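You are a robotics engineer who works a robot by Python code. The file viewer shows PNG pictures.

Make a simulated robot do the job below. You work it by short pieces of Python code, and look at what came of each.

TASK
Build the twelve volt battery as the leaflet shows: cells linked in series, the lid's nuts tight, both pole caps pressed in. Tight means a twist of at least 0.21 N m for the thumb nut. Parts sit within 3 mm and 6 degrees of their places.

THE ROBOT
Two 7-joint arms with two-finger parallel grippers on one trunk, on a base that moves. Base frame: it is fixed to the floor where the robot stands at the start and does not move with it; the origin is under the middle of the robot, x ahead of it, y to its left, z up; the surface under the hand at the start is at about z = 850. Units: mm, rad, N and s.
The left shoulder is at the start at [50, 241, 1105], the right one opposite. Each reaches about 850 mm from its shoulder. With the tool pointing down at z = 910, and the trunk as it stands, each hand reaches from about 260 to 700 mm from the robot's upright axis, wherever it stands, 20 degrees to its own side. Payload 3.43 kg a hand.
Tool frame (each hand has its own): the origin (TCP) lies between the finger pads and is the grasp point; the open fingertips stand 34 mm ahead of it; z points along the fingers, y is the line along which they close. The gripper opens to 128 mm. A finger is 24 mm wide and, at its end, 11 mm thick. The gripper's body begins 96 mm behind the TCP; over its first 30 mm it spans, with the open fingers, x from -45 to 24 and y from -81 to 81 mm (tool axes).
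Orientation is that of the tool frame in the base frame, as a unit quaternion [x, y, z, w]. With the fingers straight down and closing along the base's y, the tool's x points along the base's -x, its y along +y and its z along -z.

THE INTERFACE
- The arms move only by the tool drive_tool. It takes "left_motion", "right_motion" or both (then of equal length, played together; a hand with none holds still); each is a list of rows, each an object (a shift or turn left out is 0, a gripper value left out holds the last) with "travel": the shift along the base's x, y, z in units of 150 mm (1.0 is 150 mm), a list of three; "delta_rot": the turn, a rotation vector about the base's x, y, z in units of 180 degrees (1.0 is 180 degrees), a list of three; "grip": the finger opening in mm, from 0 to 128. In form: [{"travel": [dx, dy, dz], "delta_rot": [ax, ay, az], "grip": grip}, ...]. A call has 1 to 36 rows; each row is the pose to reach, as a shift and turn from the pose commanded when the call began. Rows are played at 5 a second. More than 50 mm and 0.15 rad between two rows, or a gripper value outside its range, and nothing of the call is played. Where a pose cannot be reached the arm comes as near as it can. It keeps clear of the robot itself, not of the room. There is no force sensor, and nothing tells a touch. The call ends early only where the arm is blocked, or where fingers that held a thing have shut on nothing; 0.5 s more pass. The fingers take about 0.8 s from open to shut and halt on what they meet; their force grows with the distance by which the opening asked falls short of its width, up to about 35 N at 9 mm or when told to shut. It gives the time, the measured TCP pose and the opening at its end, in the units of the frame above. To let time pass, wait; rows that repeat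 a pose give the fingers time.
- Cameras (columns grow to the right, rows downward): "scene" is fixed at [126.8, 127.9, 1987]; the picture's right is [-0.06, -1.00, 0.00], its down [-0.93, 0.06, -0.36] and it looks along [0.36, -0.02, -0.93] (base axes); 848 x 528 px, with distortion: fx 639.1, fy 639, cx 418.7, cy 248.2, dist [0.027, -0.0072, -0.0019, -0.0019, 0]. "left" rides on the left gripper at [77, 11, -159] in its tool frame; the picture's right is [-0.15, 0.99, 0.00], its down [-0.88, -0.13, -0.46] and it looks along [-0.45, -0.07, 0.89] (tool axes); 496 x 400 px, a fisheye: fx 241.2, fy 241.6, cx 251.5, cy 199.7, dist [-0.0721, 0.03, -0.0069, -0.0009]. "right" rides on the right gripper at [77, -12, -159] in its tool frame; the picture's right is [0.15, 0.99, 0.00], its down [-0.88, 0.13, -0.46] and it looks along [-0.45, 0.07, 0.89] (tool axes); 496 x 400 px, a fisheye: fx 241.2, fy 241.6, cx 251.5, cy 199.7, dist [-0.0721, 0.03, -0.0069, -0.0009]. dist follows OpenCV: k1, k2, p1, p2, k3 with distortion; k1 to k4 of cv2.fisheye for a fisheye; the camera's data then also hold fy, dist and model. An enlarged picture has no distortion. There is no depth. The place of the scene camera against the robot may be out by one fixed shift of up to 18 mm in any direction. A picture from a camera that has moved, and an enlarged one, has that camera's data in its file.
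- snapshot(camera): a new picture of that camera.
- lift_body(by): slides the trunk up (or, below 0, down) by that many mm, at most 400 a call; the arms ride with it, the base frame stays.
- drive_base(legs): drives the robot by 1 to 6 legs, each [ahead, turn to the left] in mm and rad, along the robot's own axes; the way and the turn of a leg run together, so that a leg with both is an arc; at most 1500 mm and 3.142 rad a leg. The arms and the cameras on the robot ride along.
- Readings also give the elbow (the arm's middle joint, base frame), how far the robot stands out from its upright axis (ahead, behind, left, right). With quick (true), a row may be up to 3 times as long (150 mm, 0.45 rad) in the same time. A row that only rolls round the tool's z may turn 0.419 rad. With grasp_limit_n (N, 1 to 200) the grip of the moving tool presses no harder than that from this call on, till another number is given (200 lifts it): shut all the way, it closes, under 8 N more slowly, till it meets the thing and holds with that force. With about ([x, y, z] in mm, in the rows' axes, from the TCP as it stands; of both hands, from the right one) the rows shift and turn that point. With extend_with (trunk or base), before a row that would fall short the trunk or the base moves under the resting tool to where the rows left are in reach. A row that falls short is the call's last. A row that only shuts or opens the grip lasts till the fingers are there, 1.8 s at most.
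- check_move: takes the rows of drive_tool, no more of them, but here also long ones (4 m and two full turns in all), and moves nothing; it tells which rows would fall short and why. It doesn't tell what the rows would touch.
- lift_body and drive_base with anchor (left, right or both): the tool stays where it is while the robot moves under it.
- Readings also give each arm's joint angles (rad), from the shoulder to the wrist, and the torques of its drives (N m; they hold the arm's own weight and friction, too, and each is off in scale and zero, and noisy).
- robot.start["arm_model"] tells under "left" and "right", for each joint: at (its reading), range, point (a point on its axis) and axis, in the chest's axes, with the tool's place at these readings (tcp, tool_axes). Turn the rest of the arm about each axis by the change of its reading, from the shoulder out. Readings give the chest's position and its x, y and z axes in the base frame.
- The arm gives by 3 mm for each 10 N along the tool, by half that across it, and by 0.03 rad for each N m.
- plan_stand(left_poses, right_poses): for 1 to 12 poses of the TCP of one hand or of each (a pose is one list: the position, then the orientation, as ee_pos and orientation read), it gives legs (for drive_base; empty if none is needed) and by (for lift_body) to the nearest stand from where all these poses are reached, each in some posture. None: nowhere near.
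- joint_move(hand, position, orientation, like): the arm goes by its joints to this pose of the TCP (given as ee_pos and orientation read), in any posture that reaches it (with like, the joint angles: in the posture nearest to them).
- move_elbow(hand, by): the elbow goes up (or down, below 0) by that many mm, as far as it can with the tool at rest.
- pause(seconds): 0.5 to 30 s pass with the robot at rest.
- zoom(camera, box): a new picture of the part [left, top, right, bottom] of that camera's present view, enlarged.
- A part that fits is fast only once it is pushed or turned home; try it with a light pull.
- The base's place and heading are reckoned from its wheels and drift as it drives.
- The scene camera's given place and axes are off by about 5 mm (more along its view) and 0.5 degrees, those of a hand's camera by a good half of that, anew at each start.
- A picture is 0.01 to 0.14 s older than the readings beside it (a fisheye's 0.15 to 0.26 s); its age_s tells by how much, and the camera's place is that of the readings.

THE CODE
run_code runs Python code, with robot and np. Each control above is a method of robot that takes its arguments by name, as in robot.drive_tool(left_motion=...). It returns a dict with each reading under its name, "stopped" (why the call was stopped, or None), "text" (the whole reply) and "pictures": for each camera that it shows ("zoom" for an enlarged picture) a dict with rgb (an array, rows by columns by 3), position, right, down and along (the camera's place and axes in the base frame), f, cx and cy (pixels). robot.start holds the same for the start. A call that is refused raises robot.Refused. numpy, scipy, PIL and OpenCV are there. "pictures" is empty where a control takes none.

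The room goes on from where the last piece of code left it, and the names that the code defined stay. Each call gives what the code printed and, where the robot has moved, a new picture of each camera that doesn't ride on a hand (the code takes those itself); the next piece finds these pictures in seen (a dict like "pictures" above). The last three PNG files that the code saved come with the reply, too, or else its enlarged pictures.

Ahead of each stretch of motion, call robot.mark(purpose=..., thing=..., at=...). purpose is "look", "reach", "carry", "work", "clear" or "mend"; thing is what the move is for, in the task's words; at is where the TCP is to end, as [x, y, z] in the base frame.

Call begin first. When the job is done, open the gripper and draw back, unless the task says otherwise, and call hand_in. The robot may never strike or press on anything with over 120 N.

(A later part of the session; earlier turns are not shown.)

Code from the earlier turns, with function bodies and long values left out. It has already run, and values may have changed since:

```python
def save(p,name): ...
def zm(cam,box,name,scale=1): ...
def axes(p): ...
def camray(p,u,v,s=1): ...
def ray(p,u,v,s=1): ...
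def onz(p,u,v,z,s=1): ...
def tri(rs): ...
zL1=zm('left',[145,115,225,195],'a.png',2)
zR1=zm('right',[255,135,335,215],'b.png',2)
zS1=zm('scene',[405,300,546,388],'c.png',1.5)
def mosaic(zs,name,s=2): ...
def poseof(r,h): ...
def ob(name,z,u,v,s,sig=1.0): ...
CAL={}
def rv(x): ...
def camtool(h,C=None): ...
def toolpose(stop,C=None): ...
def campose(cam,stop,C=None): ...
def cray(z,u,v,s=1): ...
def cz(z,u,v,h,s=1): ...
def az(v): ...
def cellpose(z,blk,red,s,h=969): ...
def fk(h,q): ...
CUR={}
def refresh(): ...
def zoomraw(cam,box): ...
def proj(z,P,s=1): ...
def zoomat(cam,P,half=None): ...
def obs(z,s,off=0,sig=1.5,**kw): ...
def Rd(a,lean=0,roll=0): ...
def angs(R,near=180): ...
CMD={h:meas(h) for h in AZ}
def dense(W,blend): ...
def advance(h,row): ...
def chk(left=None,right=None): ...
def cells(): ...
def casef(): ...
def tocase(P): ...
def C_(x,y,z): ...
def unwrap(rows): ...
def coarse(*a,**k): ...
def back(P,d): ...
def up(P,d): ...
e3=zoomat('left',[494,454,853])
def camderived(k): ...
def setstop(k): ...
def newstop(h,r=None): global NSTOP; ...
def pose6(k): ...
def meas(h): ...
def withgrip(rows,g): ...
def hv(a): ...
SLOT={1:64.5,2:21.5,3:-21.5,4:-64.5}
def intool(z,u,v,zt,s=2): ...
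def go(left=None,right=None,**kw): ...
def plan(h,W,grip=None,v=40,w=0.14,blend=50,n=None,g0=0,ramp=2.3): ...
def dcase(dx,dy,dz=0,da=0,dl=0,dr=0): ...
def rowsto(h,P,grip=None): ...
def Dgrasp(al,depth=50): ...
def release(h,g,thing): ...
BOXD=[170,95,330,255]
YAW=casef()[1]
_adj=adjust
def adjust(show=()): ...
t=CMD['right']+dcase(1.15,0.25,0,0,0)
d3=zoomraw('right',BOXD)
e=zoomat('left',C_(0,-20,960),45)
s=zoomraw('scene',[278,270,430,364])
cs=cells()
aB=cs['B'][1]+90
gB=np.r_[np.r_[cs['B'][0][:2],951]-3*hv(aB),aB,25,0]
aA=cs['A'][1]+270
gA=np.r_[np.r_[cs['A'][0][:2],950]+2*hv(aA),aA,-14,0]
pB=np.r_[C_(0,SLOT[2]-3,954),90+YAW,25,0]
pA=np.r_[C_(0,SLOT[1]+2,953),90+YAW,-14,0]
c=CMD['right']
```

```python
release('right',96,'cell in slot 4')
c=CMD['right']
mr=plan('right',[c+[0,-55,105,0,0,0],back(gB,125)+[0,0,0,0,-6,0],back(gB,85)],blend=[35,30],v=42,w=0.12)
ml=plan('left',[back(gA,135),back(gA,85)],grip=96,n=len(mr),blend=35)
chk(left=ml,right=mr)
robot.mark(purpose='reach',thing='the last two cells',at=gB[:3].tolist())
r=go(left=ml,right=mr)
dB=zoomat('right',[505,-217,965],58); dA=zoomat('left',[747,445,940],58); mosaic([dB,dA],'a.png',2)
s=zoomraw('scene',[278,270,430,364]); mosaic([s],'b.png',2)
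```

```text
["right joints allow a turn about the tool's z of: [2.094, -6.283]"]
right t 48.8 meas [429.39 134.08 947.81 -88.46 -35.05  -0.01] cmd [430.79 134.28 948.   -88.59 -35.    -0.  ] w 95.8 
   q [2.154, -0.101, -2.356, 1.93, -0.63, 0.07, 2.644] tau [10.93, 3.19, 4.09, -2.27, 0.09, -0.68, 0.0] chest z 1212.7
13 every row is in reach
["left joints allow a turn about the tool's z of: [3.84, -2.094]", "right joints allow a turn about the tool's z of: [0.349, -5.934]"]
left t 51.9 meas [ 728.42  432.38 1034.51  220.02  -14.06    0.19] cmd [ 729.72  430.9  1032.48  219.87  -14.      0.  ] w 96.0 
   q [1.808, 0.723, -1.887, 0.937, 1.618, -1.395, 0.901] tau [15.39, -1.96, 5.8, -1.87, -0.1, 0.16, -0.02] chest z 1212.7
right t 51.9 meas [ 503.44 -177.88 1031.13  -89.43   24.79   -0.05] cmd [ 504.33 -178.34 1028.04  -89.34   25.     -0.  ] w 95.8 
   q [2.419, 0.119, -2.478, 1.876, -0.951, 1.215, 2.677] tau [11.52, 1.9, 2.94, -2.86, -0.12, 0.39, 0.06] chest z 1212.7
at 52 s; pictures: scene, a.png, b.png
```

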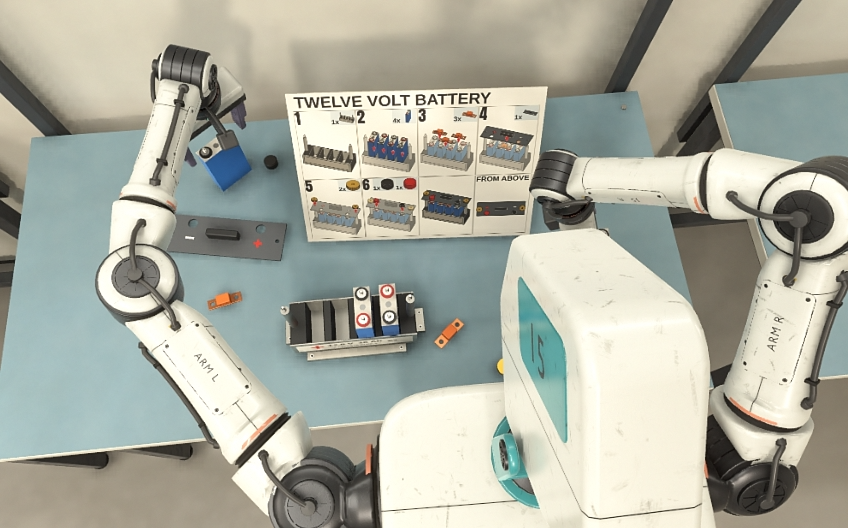

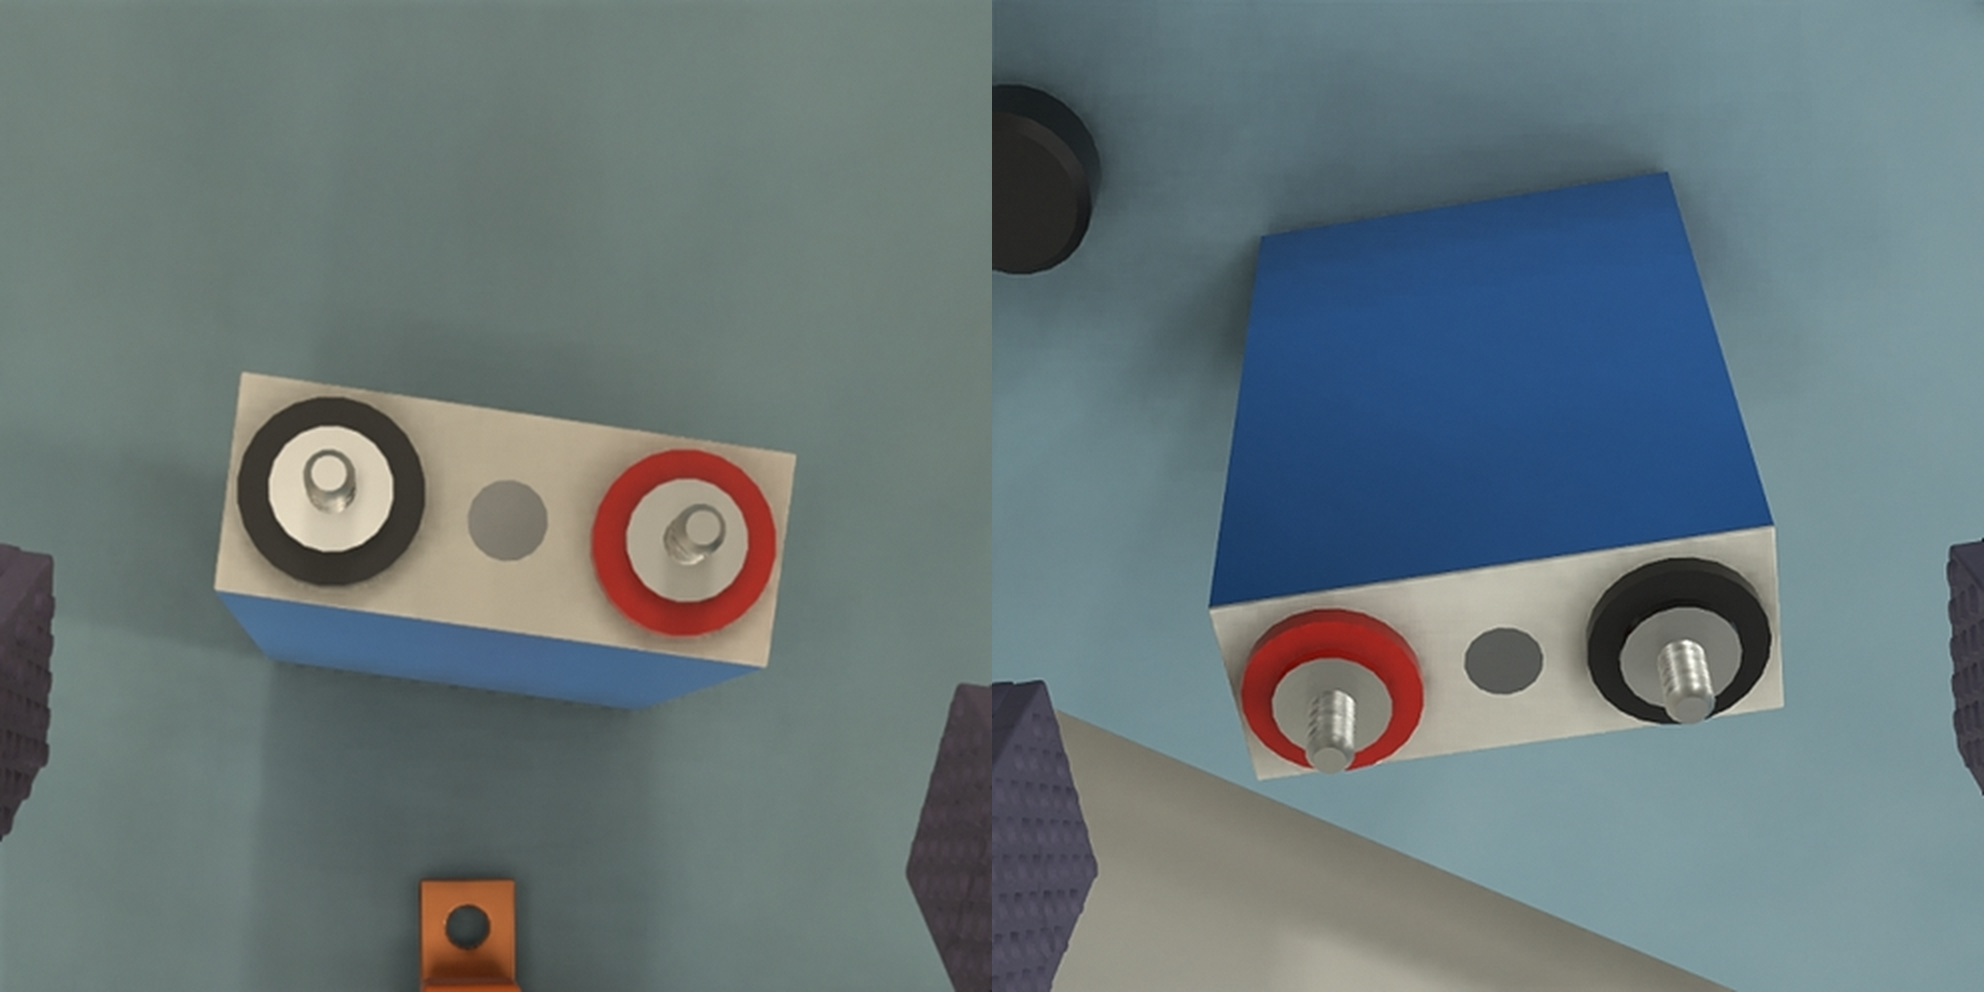

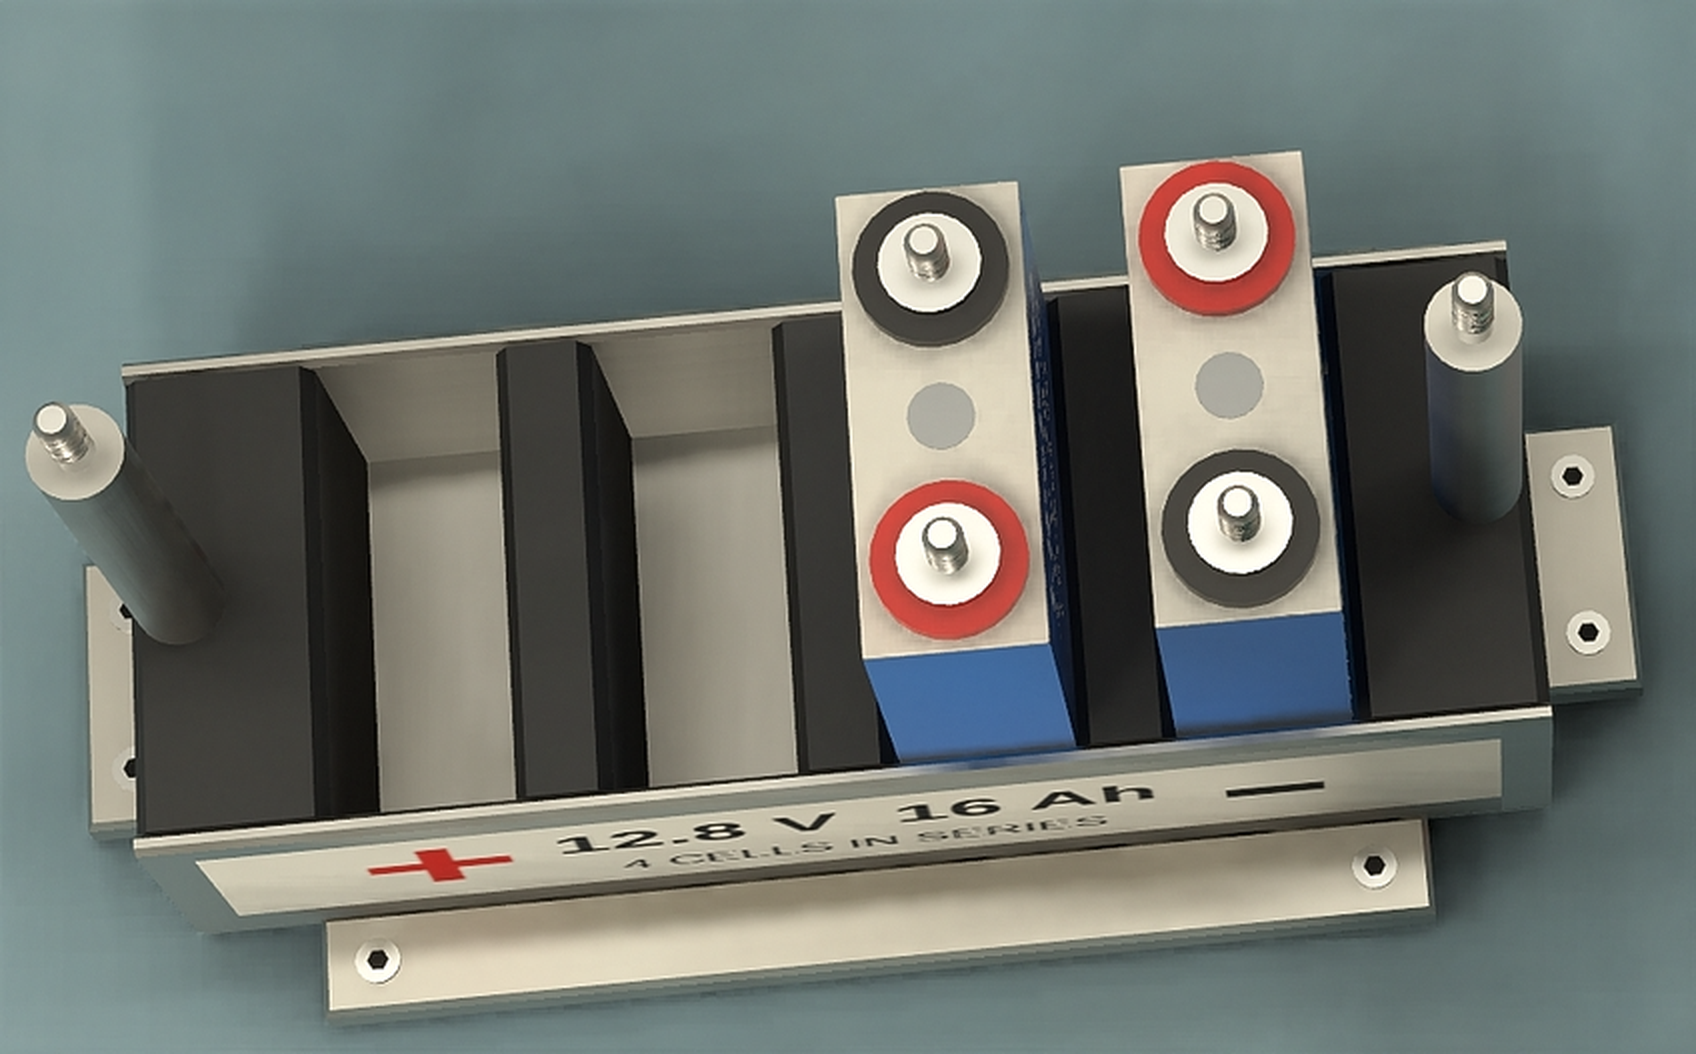

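```python
obs(dB,2,0,2,Bt4=(242,372),Bt3=(214,588),Bt1=(796,455),Bt2=(766,668),k3d=(422,881),k3a=(514,881))
obs(dA,2,992,2,At1=(1774,524),At2=(1784,706),At3=(1209,607),Ab1=(1668,172),Ab3=(1262,237))
obs(s,2,c4b=(1213.5,209),c4f=(1237,501)); obs(e,2,992,c4b=(1491,748),c4f=(1335,606),c3b=(1598,665),c3f=(1444,516),tip_p=(1835.5,332),s6=(1801.5,671))
adjust(['D1'])
ztop=CAL['PD1'][2]
cB=cellpose(dB,[(242,372),(214,588)],[(796,455),(766,668)],2,ztop); cA=cellpose(dA,[(1774-992,524),(1784-992,706)],[(1209-992,607),(1258-992,780)],2,ztop); print(cB,cA)
def sync(h,f=0.75):
    d=meas(h)-CMD[h]; print('sync',h,d); CMD[h]=CMD[h]+f*d
sync('left'); sync('right')
aB=cB[1]+90; gB=np.r_[np.r_[cB[0][:2],950]-3*hv(aB),aB,25,0]
aA=cA[1]+270; gA=np.r_[np.r_[cA[0][:2],950]+2*hv(aA),aA,-14,0]
if np.linalg.norm(cB[0]-cs['B'][0])<3 and np.linalg.norm(cA[0]-cs['A'][0])<3:
    mr=withgrip(plan('right',[gB],v=25,n=5),0); ml=withgrip(plan('left',[gA],v=25,n=5),0); mr+=[mr[-1]]*2
    r=go(left=ml,right=mr)
    BOXC=[180,115,320,265]
    d2=zoomraw('right',BOXC); a2_=zoomraw('left',BOXC)
    robot.mark(purpose='carry',thing='cell to slot 2 of the case',at=pB[:3].tolist())
    r=go(right=plan('right',[up(gB,12)],v=6))
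    d3=zoomraw('right',BOXC); mosaic([d2,d3],'a.png',2); mosaic([a2_],'b.png',2)
```

```text
cost 101.45472239742885 698 338
camscene [13.56  2.14 -4.95 -2.58  7.43  4.2 ] +- [1.04 1.1  1.07 0.98 0.9  0.68]
camleft [-0.7  -2.19  2.5   2.47 -0.86  6.95] +- [0.41 0.38 0.68 1.21 0.98 0.88]
camright [-0.5   0.45  3.53 -2.29  0.13 -0.29] +- [0.37 0.35 0.66 1.13 1.03 0.96]
stopright34 [ 0.2   0.54 -0.64 -0.22  0.54  0.77] +- [0.43 0.46 0.62 1.37 1.42 1.46]
stopleft33 [ 0.35 -0.61 -0.46 -0.66  0.71  0.03] +- [0.51 0.51 0.57 1.36 1.38 1.45]
PD1 [ 795.55 -312.85  969.44] +- [0.58 0.56 0.61]
big cF+ scene None [ 0.13 -3.1 ]
big tip- right right28 [-2.77  0.42]
big sh- right right28 [-2.79  1.33]
(array([ 504.53, -217.52,  969.44]), np.float64(-179.58), np.float64(70.0), np.float64(26.8), np.float64(27.0)) (array([746.95, 445.56, 969.44]), np.float64(-50.05), np.float64(70.3), np.float64(27.5), np.float64(27.6))
sync left [-0.95  0.88  1.58  0.15 -0.    0.19]
sync right [-0.69  1.    2.46 -0.03 -0.19 -0.08]
["left joints allow a turn about the tool's z of: [3.84, -2.094]", "right joints allow a turn about the tool's z of: [0.175, -5.76]"]
left t 54.6 meas [745.19 442.98 949.79 219.96 -14.03   0.09] cmd [745.42 444.28 950.   219.95 -14.    -0.  ] w 69.9 
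   q [1.628, 0.656, -1.883, 0.771, 1.625, -1.239, 0.831] tau [15.51, -1.15, 5.29, -2.25, 0.02, 0.08, -0.06] chest z 1212.8
right t 54.6 meas [ 504.29 -214.69  949.58  -89.32   25.23   -0.12] cmd [ 504.5  -214.52  950.    -89.58   25.     -0.  ] w 69.9 
   q [2.159, 0.271, -2.463, 1.922, -1.288, 1.206, 2.848] tau [12.83, 0.68, 3.91, -1.86, -0.15, 0.49, 0.09] chest z 1212.8
["right joints allow a turn about the tool's z of: [0.175, -5.76]"]
right t 55.7 meas [ 504.5  -215.83  961.05  -89.25   25.28   -0.1 ] cmd [ 504.5  -214.52  962.    -89.58   25.     -0.  ] w 69.9 
   q [2.114, 0.36, -2.351, 1.929, -1.347, 1.332, 2.861] tau [13.78, 0.53, 5.49, -2.19, -0.19, 1.07, -0.03] chest z 1212.4
at 56 s; pictures: scene, a.png, b.png
```

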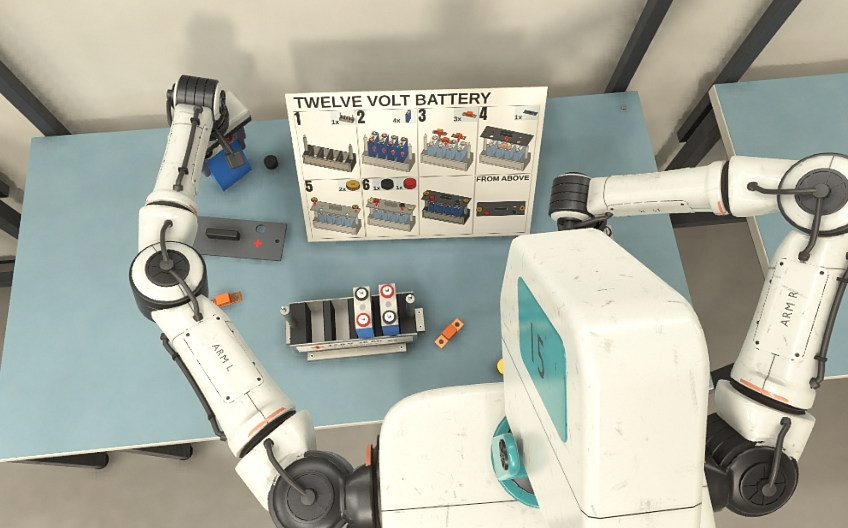

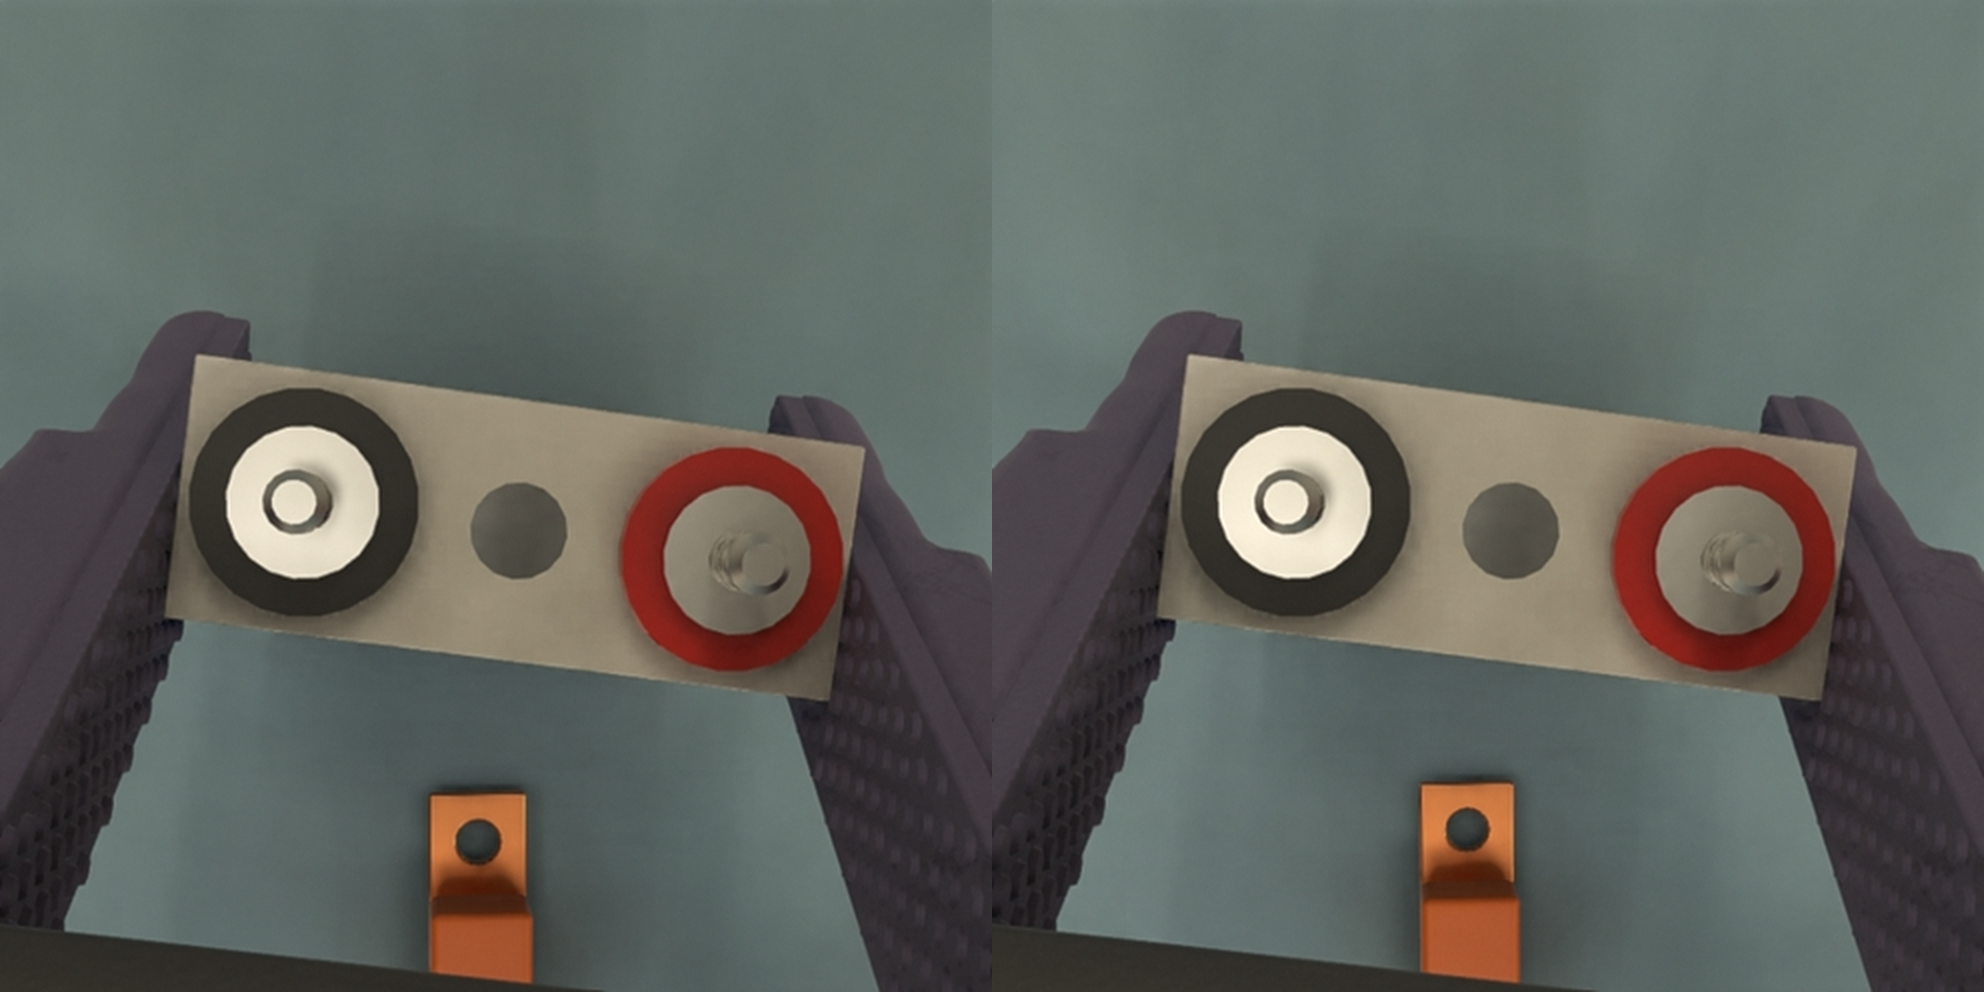

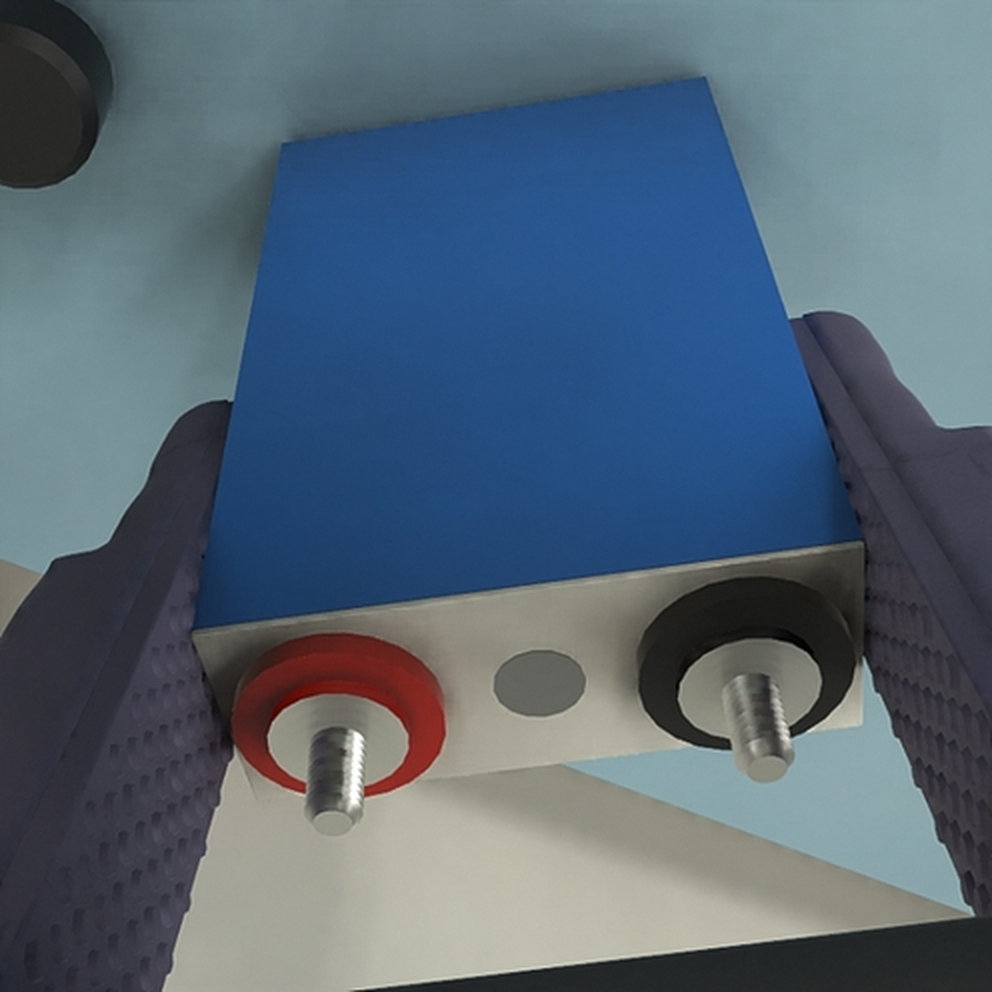

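```python
YAW=casef()[1]
pB=np.r_[C_(0,SLOT[2]-3,953),90+YAW,25,0]
m=plan('right',[[512,-205,1110,-62,25],[520,-20,1130,15,25],up(pB,177),up(pB,66)],blend=[70,90,30],v=36,w=0.14,ramp=4)
chk(right=m)
r=go(right=m)
d3=zoomraw('right',BOXC); d4=zoomat('right',C_(0,90,930),55); mosaic([d3,d4],'a.png',2)
s=zoomraw('scene',[278,270,430,364]); mosaic([s],'b.png',2)
```

```text
29 every row is in reach
["right joints allow a turn about the tool's z of: [2.967, -2.967]"]
right t 61.9 meas [ 428.3   235.05 1019.53   91.35   25.01    0.1 ] cmd [ 426.82  236.28 1019.     91.42   25.     -0.  ] w 69.9 
   q [1.782, -0.192, -1.696, 1.508, -1.386, 0.984, 0.087] tau [13.07, 2.51, 9.27, -1.85, 0.1, -0.93, -0.02] chest z 1213.1
at 62 s; pictures: scene, a.png, b.png
```

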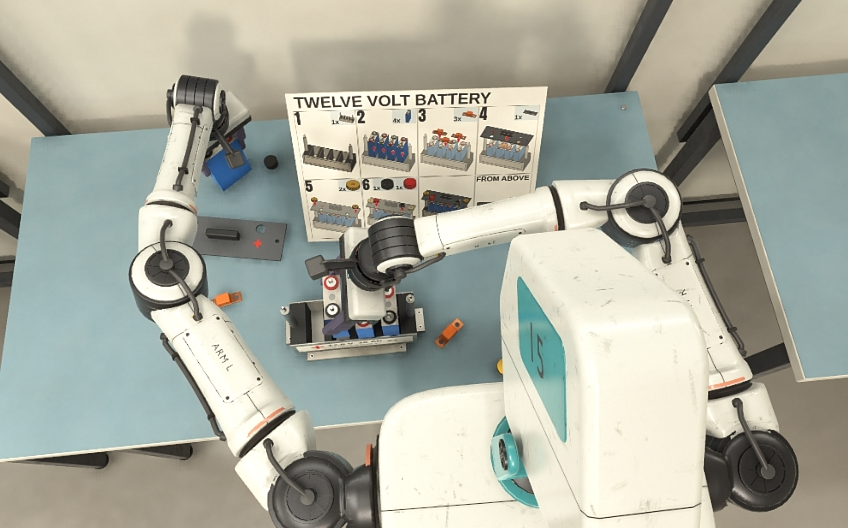

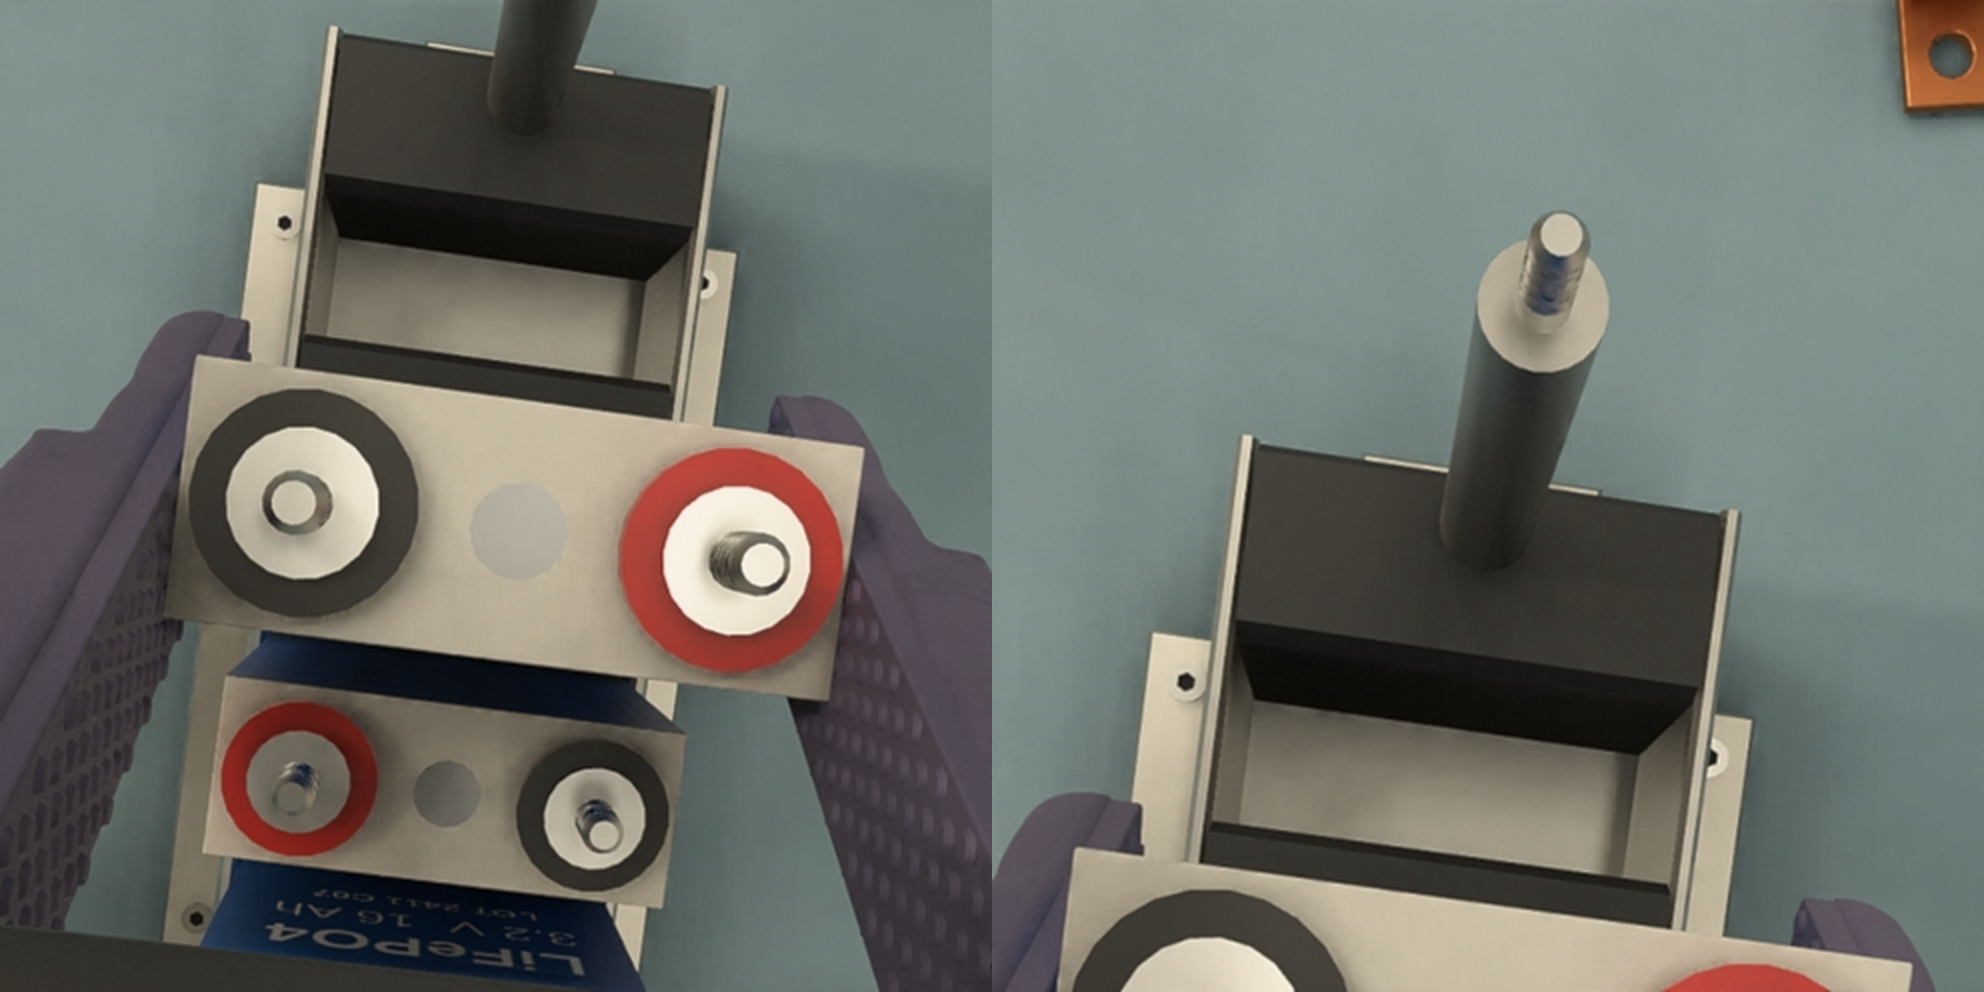

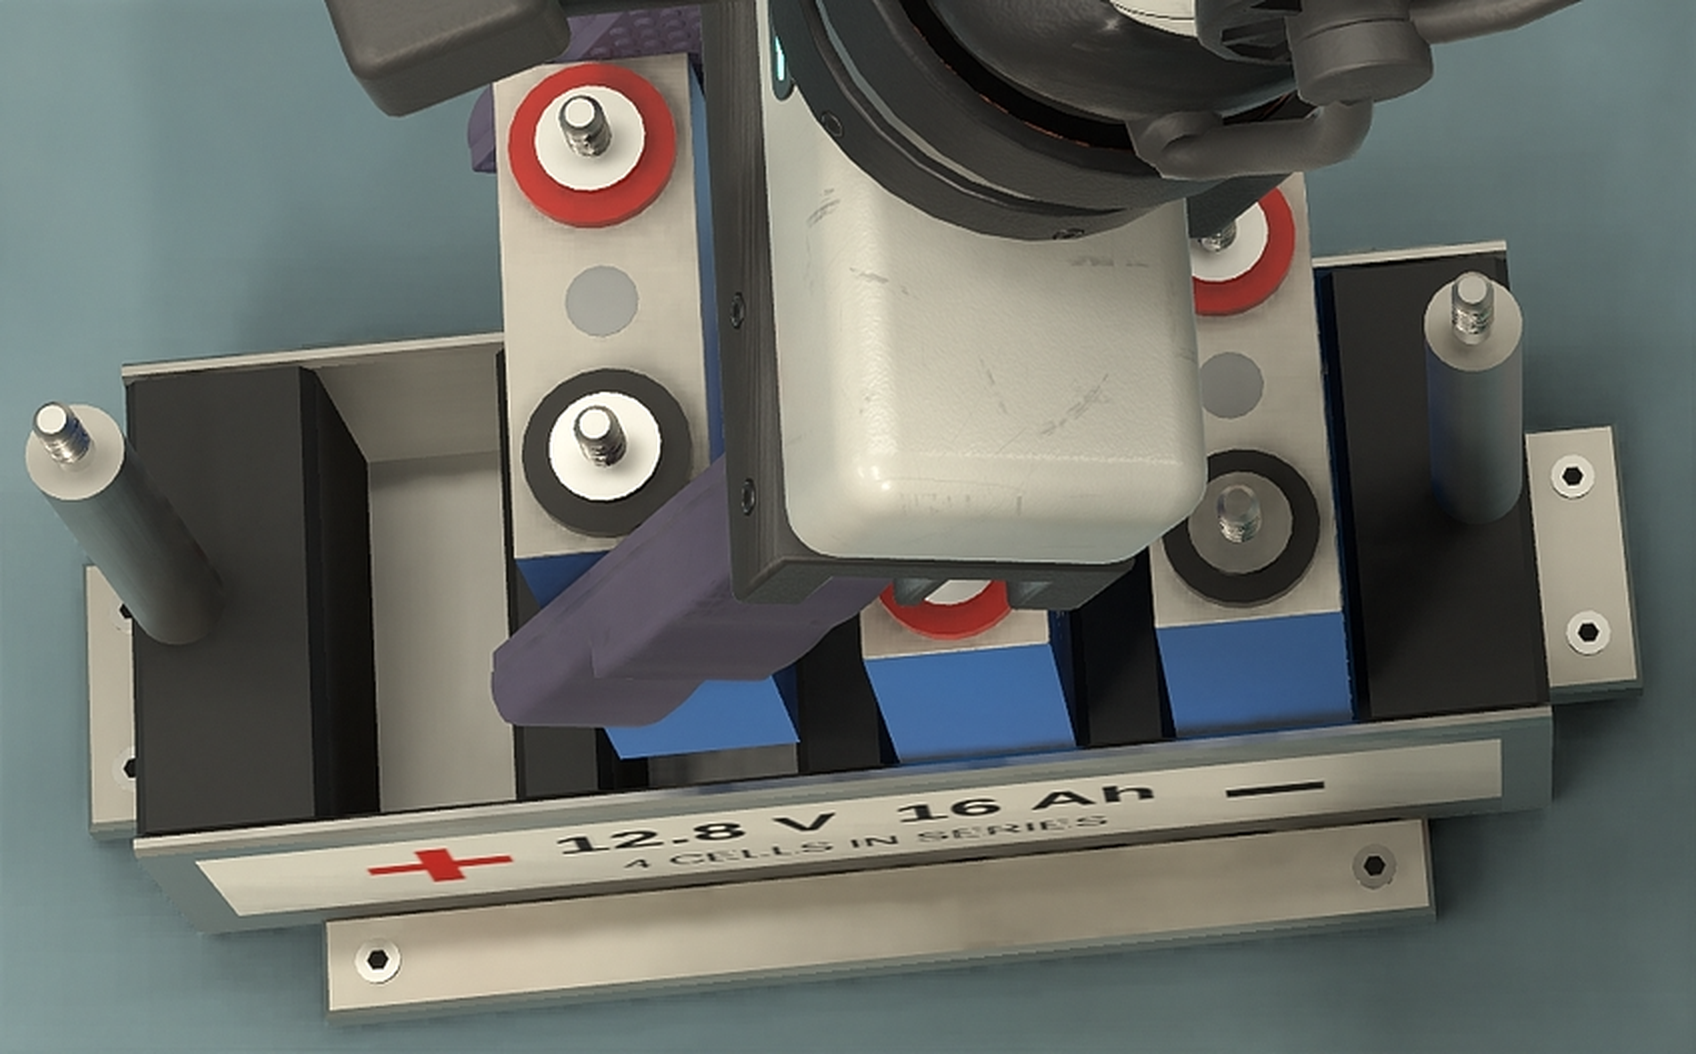

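```python
obs(d3,2,0,2,scr_p=(284.5,222.5),scr_m=(197,919),c3b=(602.5,834.5),c3f=(293,796),i1=(196,354),i2=(864,448),i3=(828,701),ib=(294,502),ir=(763,565))
obs(d4,2,992,2,tip_p=(1561.5,234),sh_p=(1543.5,305))
obs(s,2,i1=(516,559),i3=(688,53),ib=(594.5,423),ir=(580,111))
adjust()
for n in ('i1','i3','ib','ir'): print(n,tocase(CAL['P'+n]))
zt=(CAL['Pi1'][2]+CAL['Pi3'][2])/2
print(tocase(cz(s,622,759,zt-117.5,2)),tocase(cz(s,800,742,zt-117.5,2)))
print(meas('right'),CMD['right'],casef())
```

```text
cost 103.96403895357825 734 359
camscene [13.53  2.44 -5.12 -2.46  7.71  4.21] +- [1.   1.05 1.03 0.96 0.87 0.67]
camleft [-0.73 -2.2   2.57  2.44 -0.93  7.02] +- [0.4  0.36 0.67 1.2  0.97 0.87]
camright [-0.58  0.47  3.46 -1.78 -0.03 -0.32] +- [0.35 0.33 0.64 1.06 0.98 0.92]
stopright40 [-0.41  0.01  0.49  1.07  0.38  0.33] +- [0.37 0.36 0.44 1.32 1.31 1.22]
Psh+ [424.89 317.77 994.84] +- [0.32 0.34 0.63]
big cF+ scene None [ 0.11 -3.15]
big cF+ left left3 [-0.93 -2.51]
big tip- right right28 [-2.82  0.41]
big sh- right right28 [-2.83  1.32]
i1 [ -34.13   32.68 1041.29]
i3 [  35.54    5.78 1041.36]
ib [ -21.05   19.33 1058.21]
ir [  22.37   19.18 1059.43]
[-34.66  32.22 923.83] [-34.59   5.44 923.83]
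[ 427.89  235.05 1020.02   91.36   25.07    0.12] [ 426.82  236.28 1019.     91.42   25.     -0.  ] (array([427.35, 217.78, 994.82]), np.float64(1.4113946668860535))
at 62 s; pictures: none, as the robot has not moved
```

```python
t=CMD['right']+dcase(-0.6,2.3,0,0.1,0.15)
r=go(right=rowsto('right',[up(t,-d) for d in (4,8,12,17,25,35,46,56,63,67,69.5)]))
d3=zoomraw('right',BOXC); mosaic([d3],'a.png',2)
s=zoomraw('scene',[278,270,430,364]); mosaic([s],'b.png',2)
```

```text
["right joints allow a turn about the tool's z of: [2.967, -2.967]"]
right t 64.3 meas [426.13 238.02 952.29  91.47  25.35  -0.11] cmd [426.16 238.57 949.5   91.52  25.15  -0.  ] w 69.9 
   q [1.696, -0.225, -1.833, 1.496, -1.475, 0.855, 0.115] tau [9.92, 1.87, 4.91, -0.68, -0.05, -0.17, -0.11] chest z 1212.6
at 64 s; pictures: scene, a.png, b.png
```

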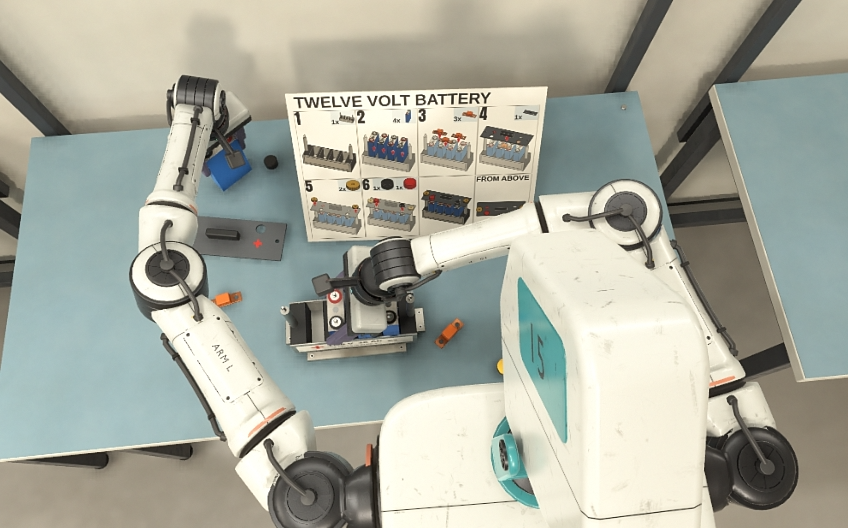

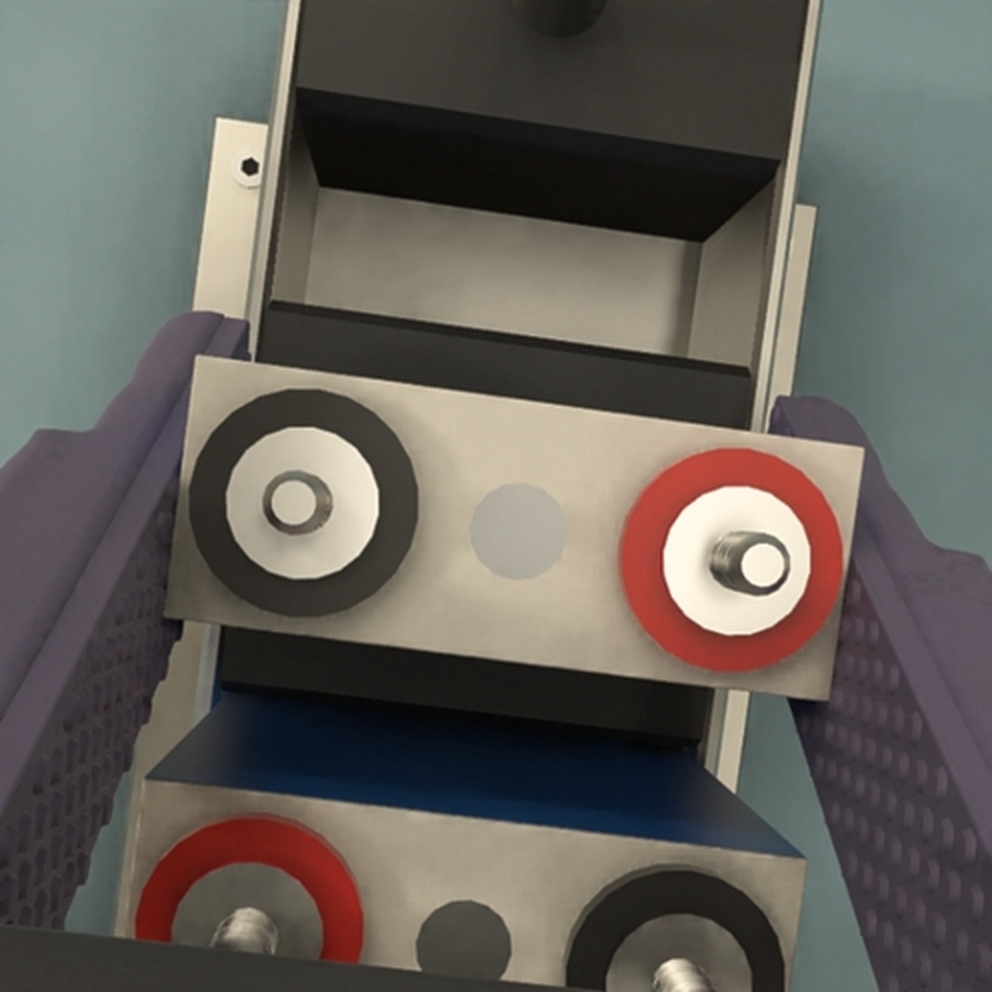

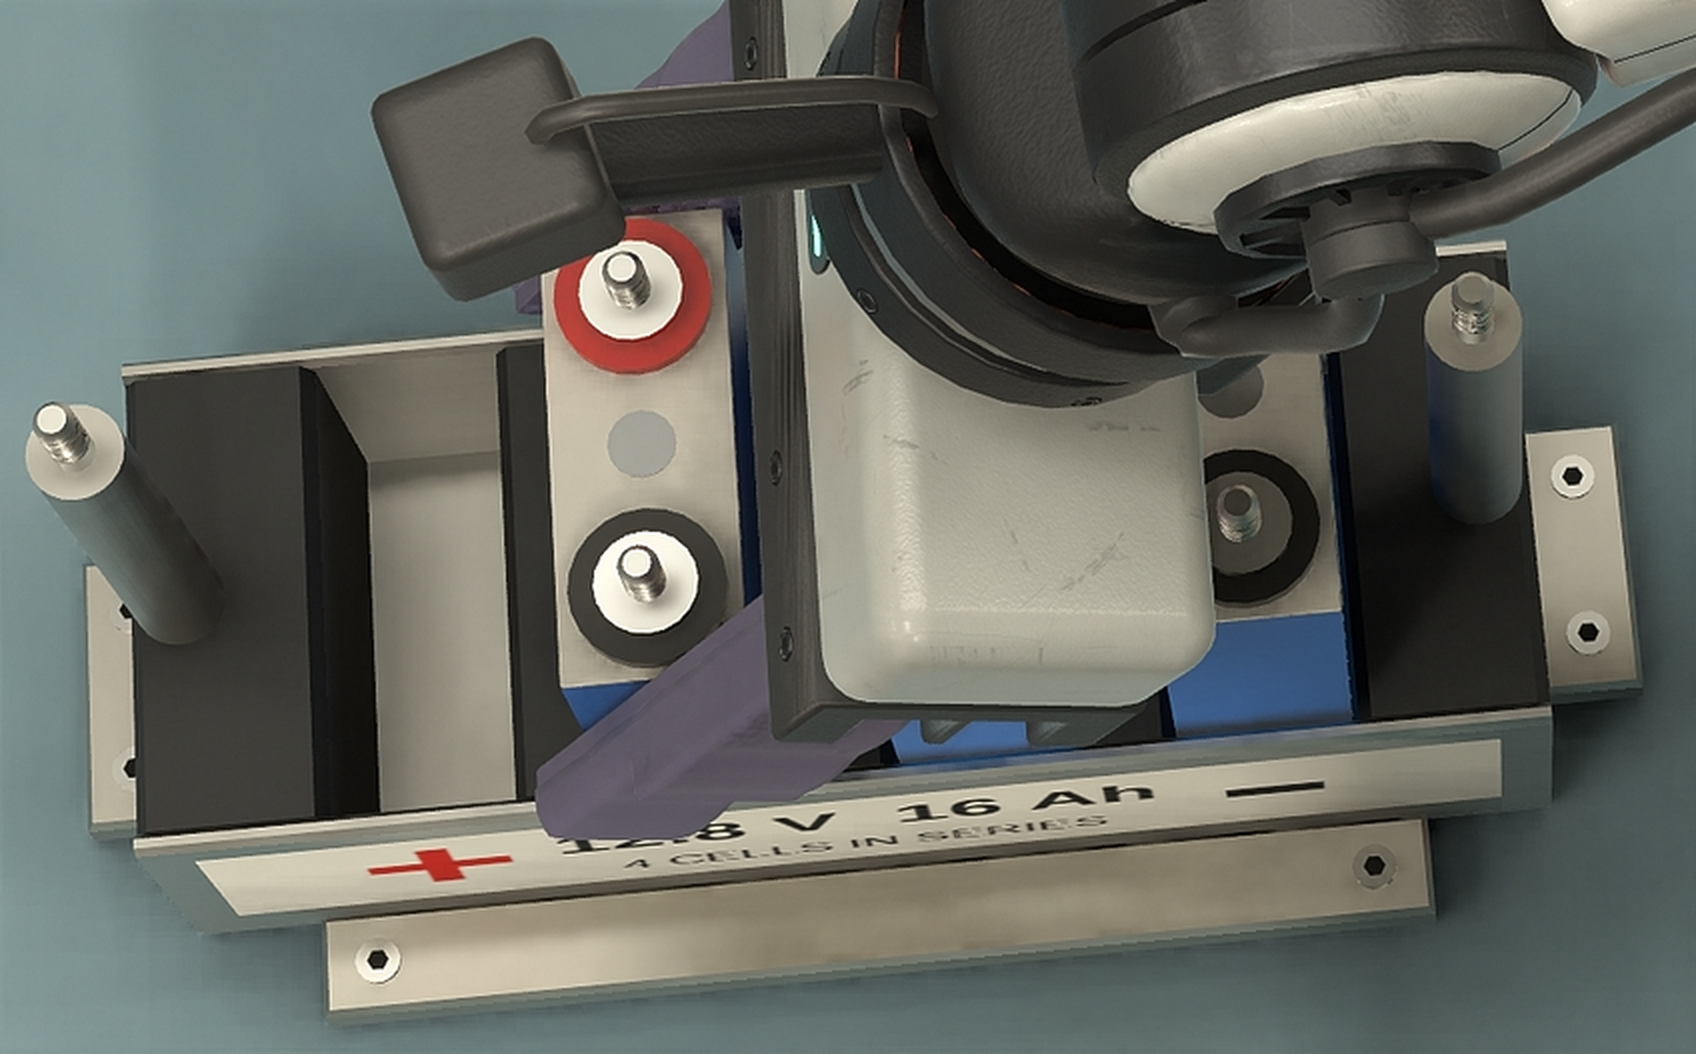

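```python
robot.mark(purpose='clear',thing='cell in slot 2',at=up(CMD['right'],100)[:3].tolist())
r=go(right=[{'grip':96.0}]*4,left=plan('left',[up(gA,12)],v=6,n=4))
a3=zoomraw('left',BOXC); mosaic([a2_,a3],'a.png',2)
P=lambda n:CAL['P'+n]
K1=(P('k1h')+P('k1g'))/2; aK1=az(P('k1h')-P('k1g'))
K2=np.mean([P('k2'+c) for c in 'abcd'],0); aK2=az(P('k2a')+P('k2b')-P('k2c')-P('k2d'))
K3=np.mean([P('k3'+c) for c in 'abcd'],0); aK3=az(P('k3b')+P('k3c')-P('k3a')-P('k3d'))
print(K1,aK1,np.linalg.norm(P('k1h')-P('k1g')),K2,aK2,K3,aK3)
print('block top',tri([cray(zL1,745,649,2),cray(zR1,682,768,2),cray(zS1,402,281,1.5)]))
print('hole dia',np.linalg.norm(cz(e3,577,441,852,2)-cz(e3,629,441,852,2)), 'block',[cz(e3,*q,864,2) for q in [(525,450),(596,527),(496,631),(427,553)]])
```

```text
["left joints allow a turn about the tool's z of: [3.84, -2.094]", "right joints allow a turn about the tool's z of: [2.967, -2.967]"]
left t 65.5 meas [745.95 443.63 961.75 219.96 -13.87   0.23] cmd [745.42 444.28 962.   219.95 -14.     0.  ] w 69.9 
   q [1.648, 0.658, -1.874, 0.773, 1.621, -1.265, 0.827] tau [17.99, -1.63, 6.34, -2.77, -0.15, 0.36, -0.11] chest z 1212.4
right t 65.5 meas [426.84 236.87 947.53  91.42  25.32   0.  ] cmd [426.16 238.57 949.5   91.52  25.15  -0.  ] w 96.1 
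   q [1.689, -0.225, -1.84, 1.497, -1.482, 0.846, 0.117] tau [12.34, 1.87, 7.16, -0.9, 0.04, -0.48, 0.06] chest z 1212.4
[492.28 453.77 852.35] 103.89723164979102 43.185291698230195 [403.14  50.14 852.36] 132.86764904359305 [ 492.32 -137.78  852.34] 98.57339196897637
block top (array([402.9 ,  50.16, 867.07]), [0.13, 0.33, 0.23])
hole dia 8.912908992083175 block [array([481.35, 462.78, 864.  ]), array([497.54, 467.28, 864.  ]), array([503.36, 444.2 , 864.  ]), array([486.82, 440.32, 864.  ])]
at 65 s; pictures: scene, a.png
```

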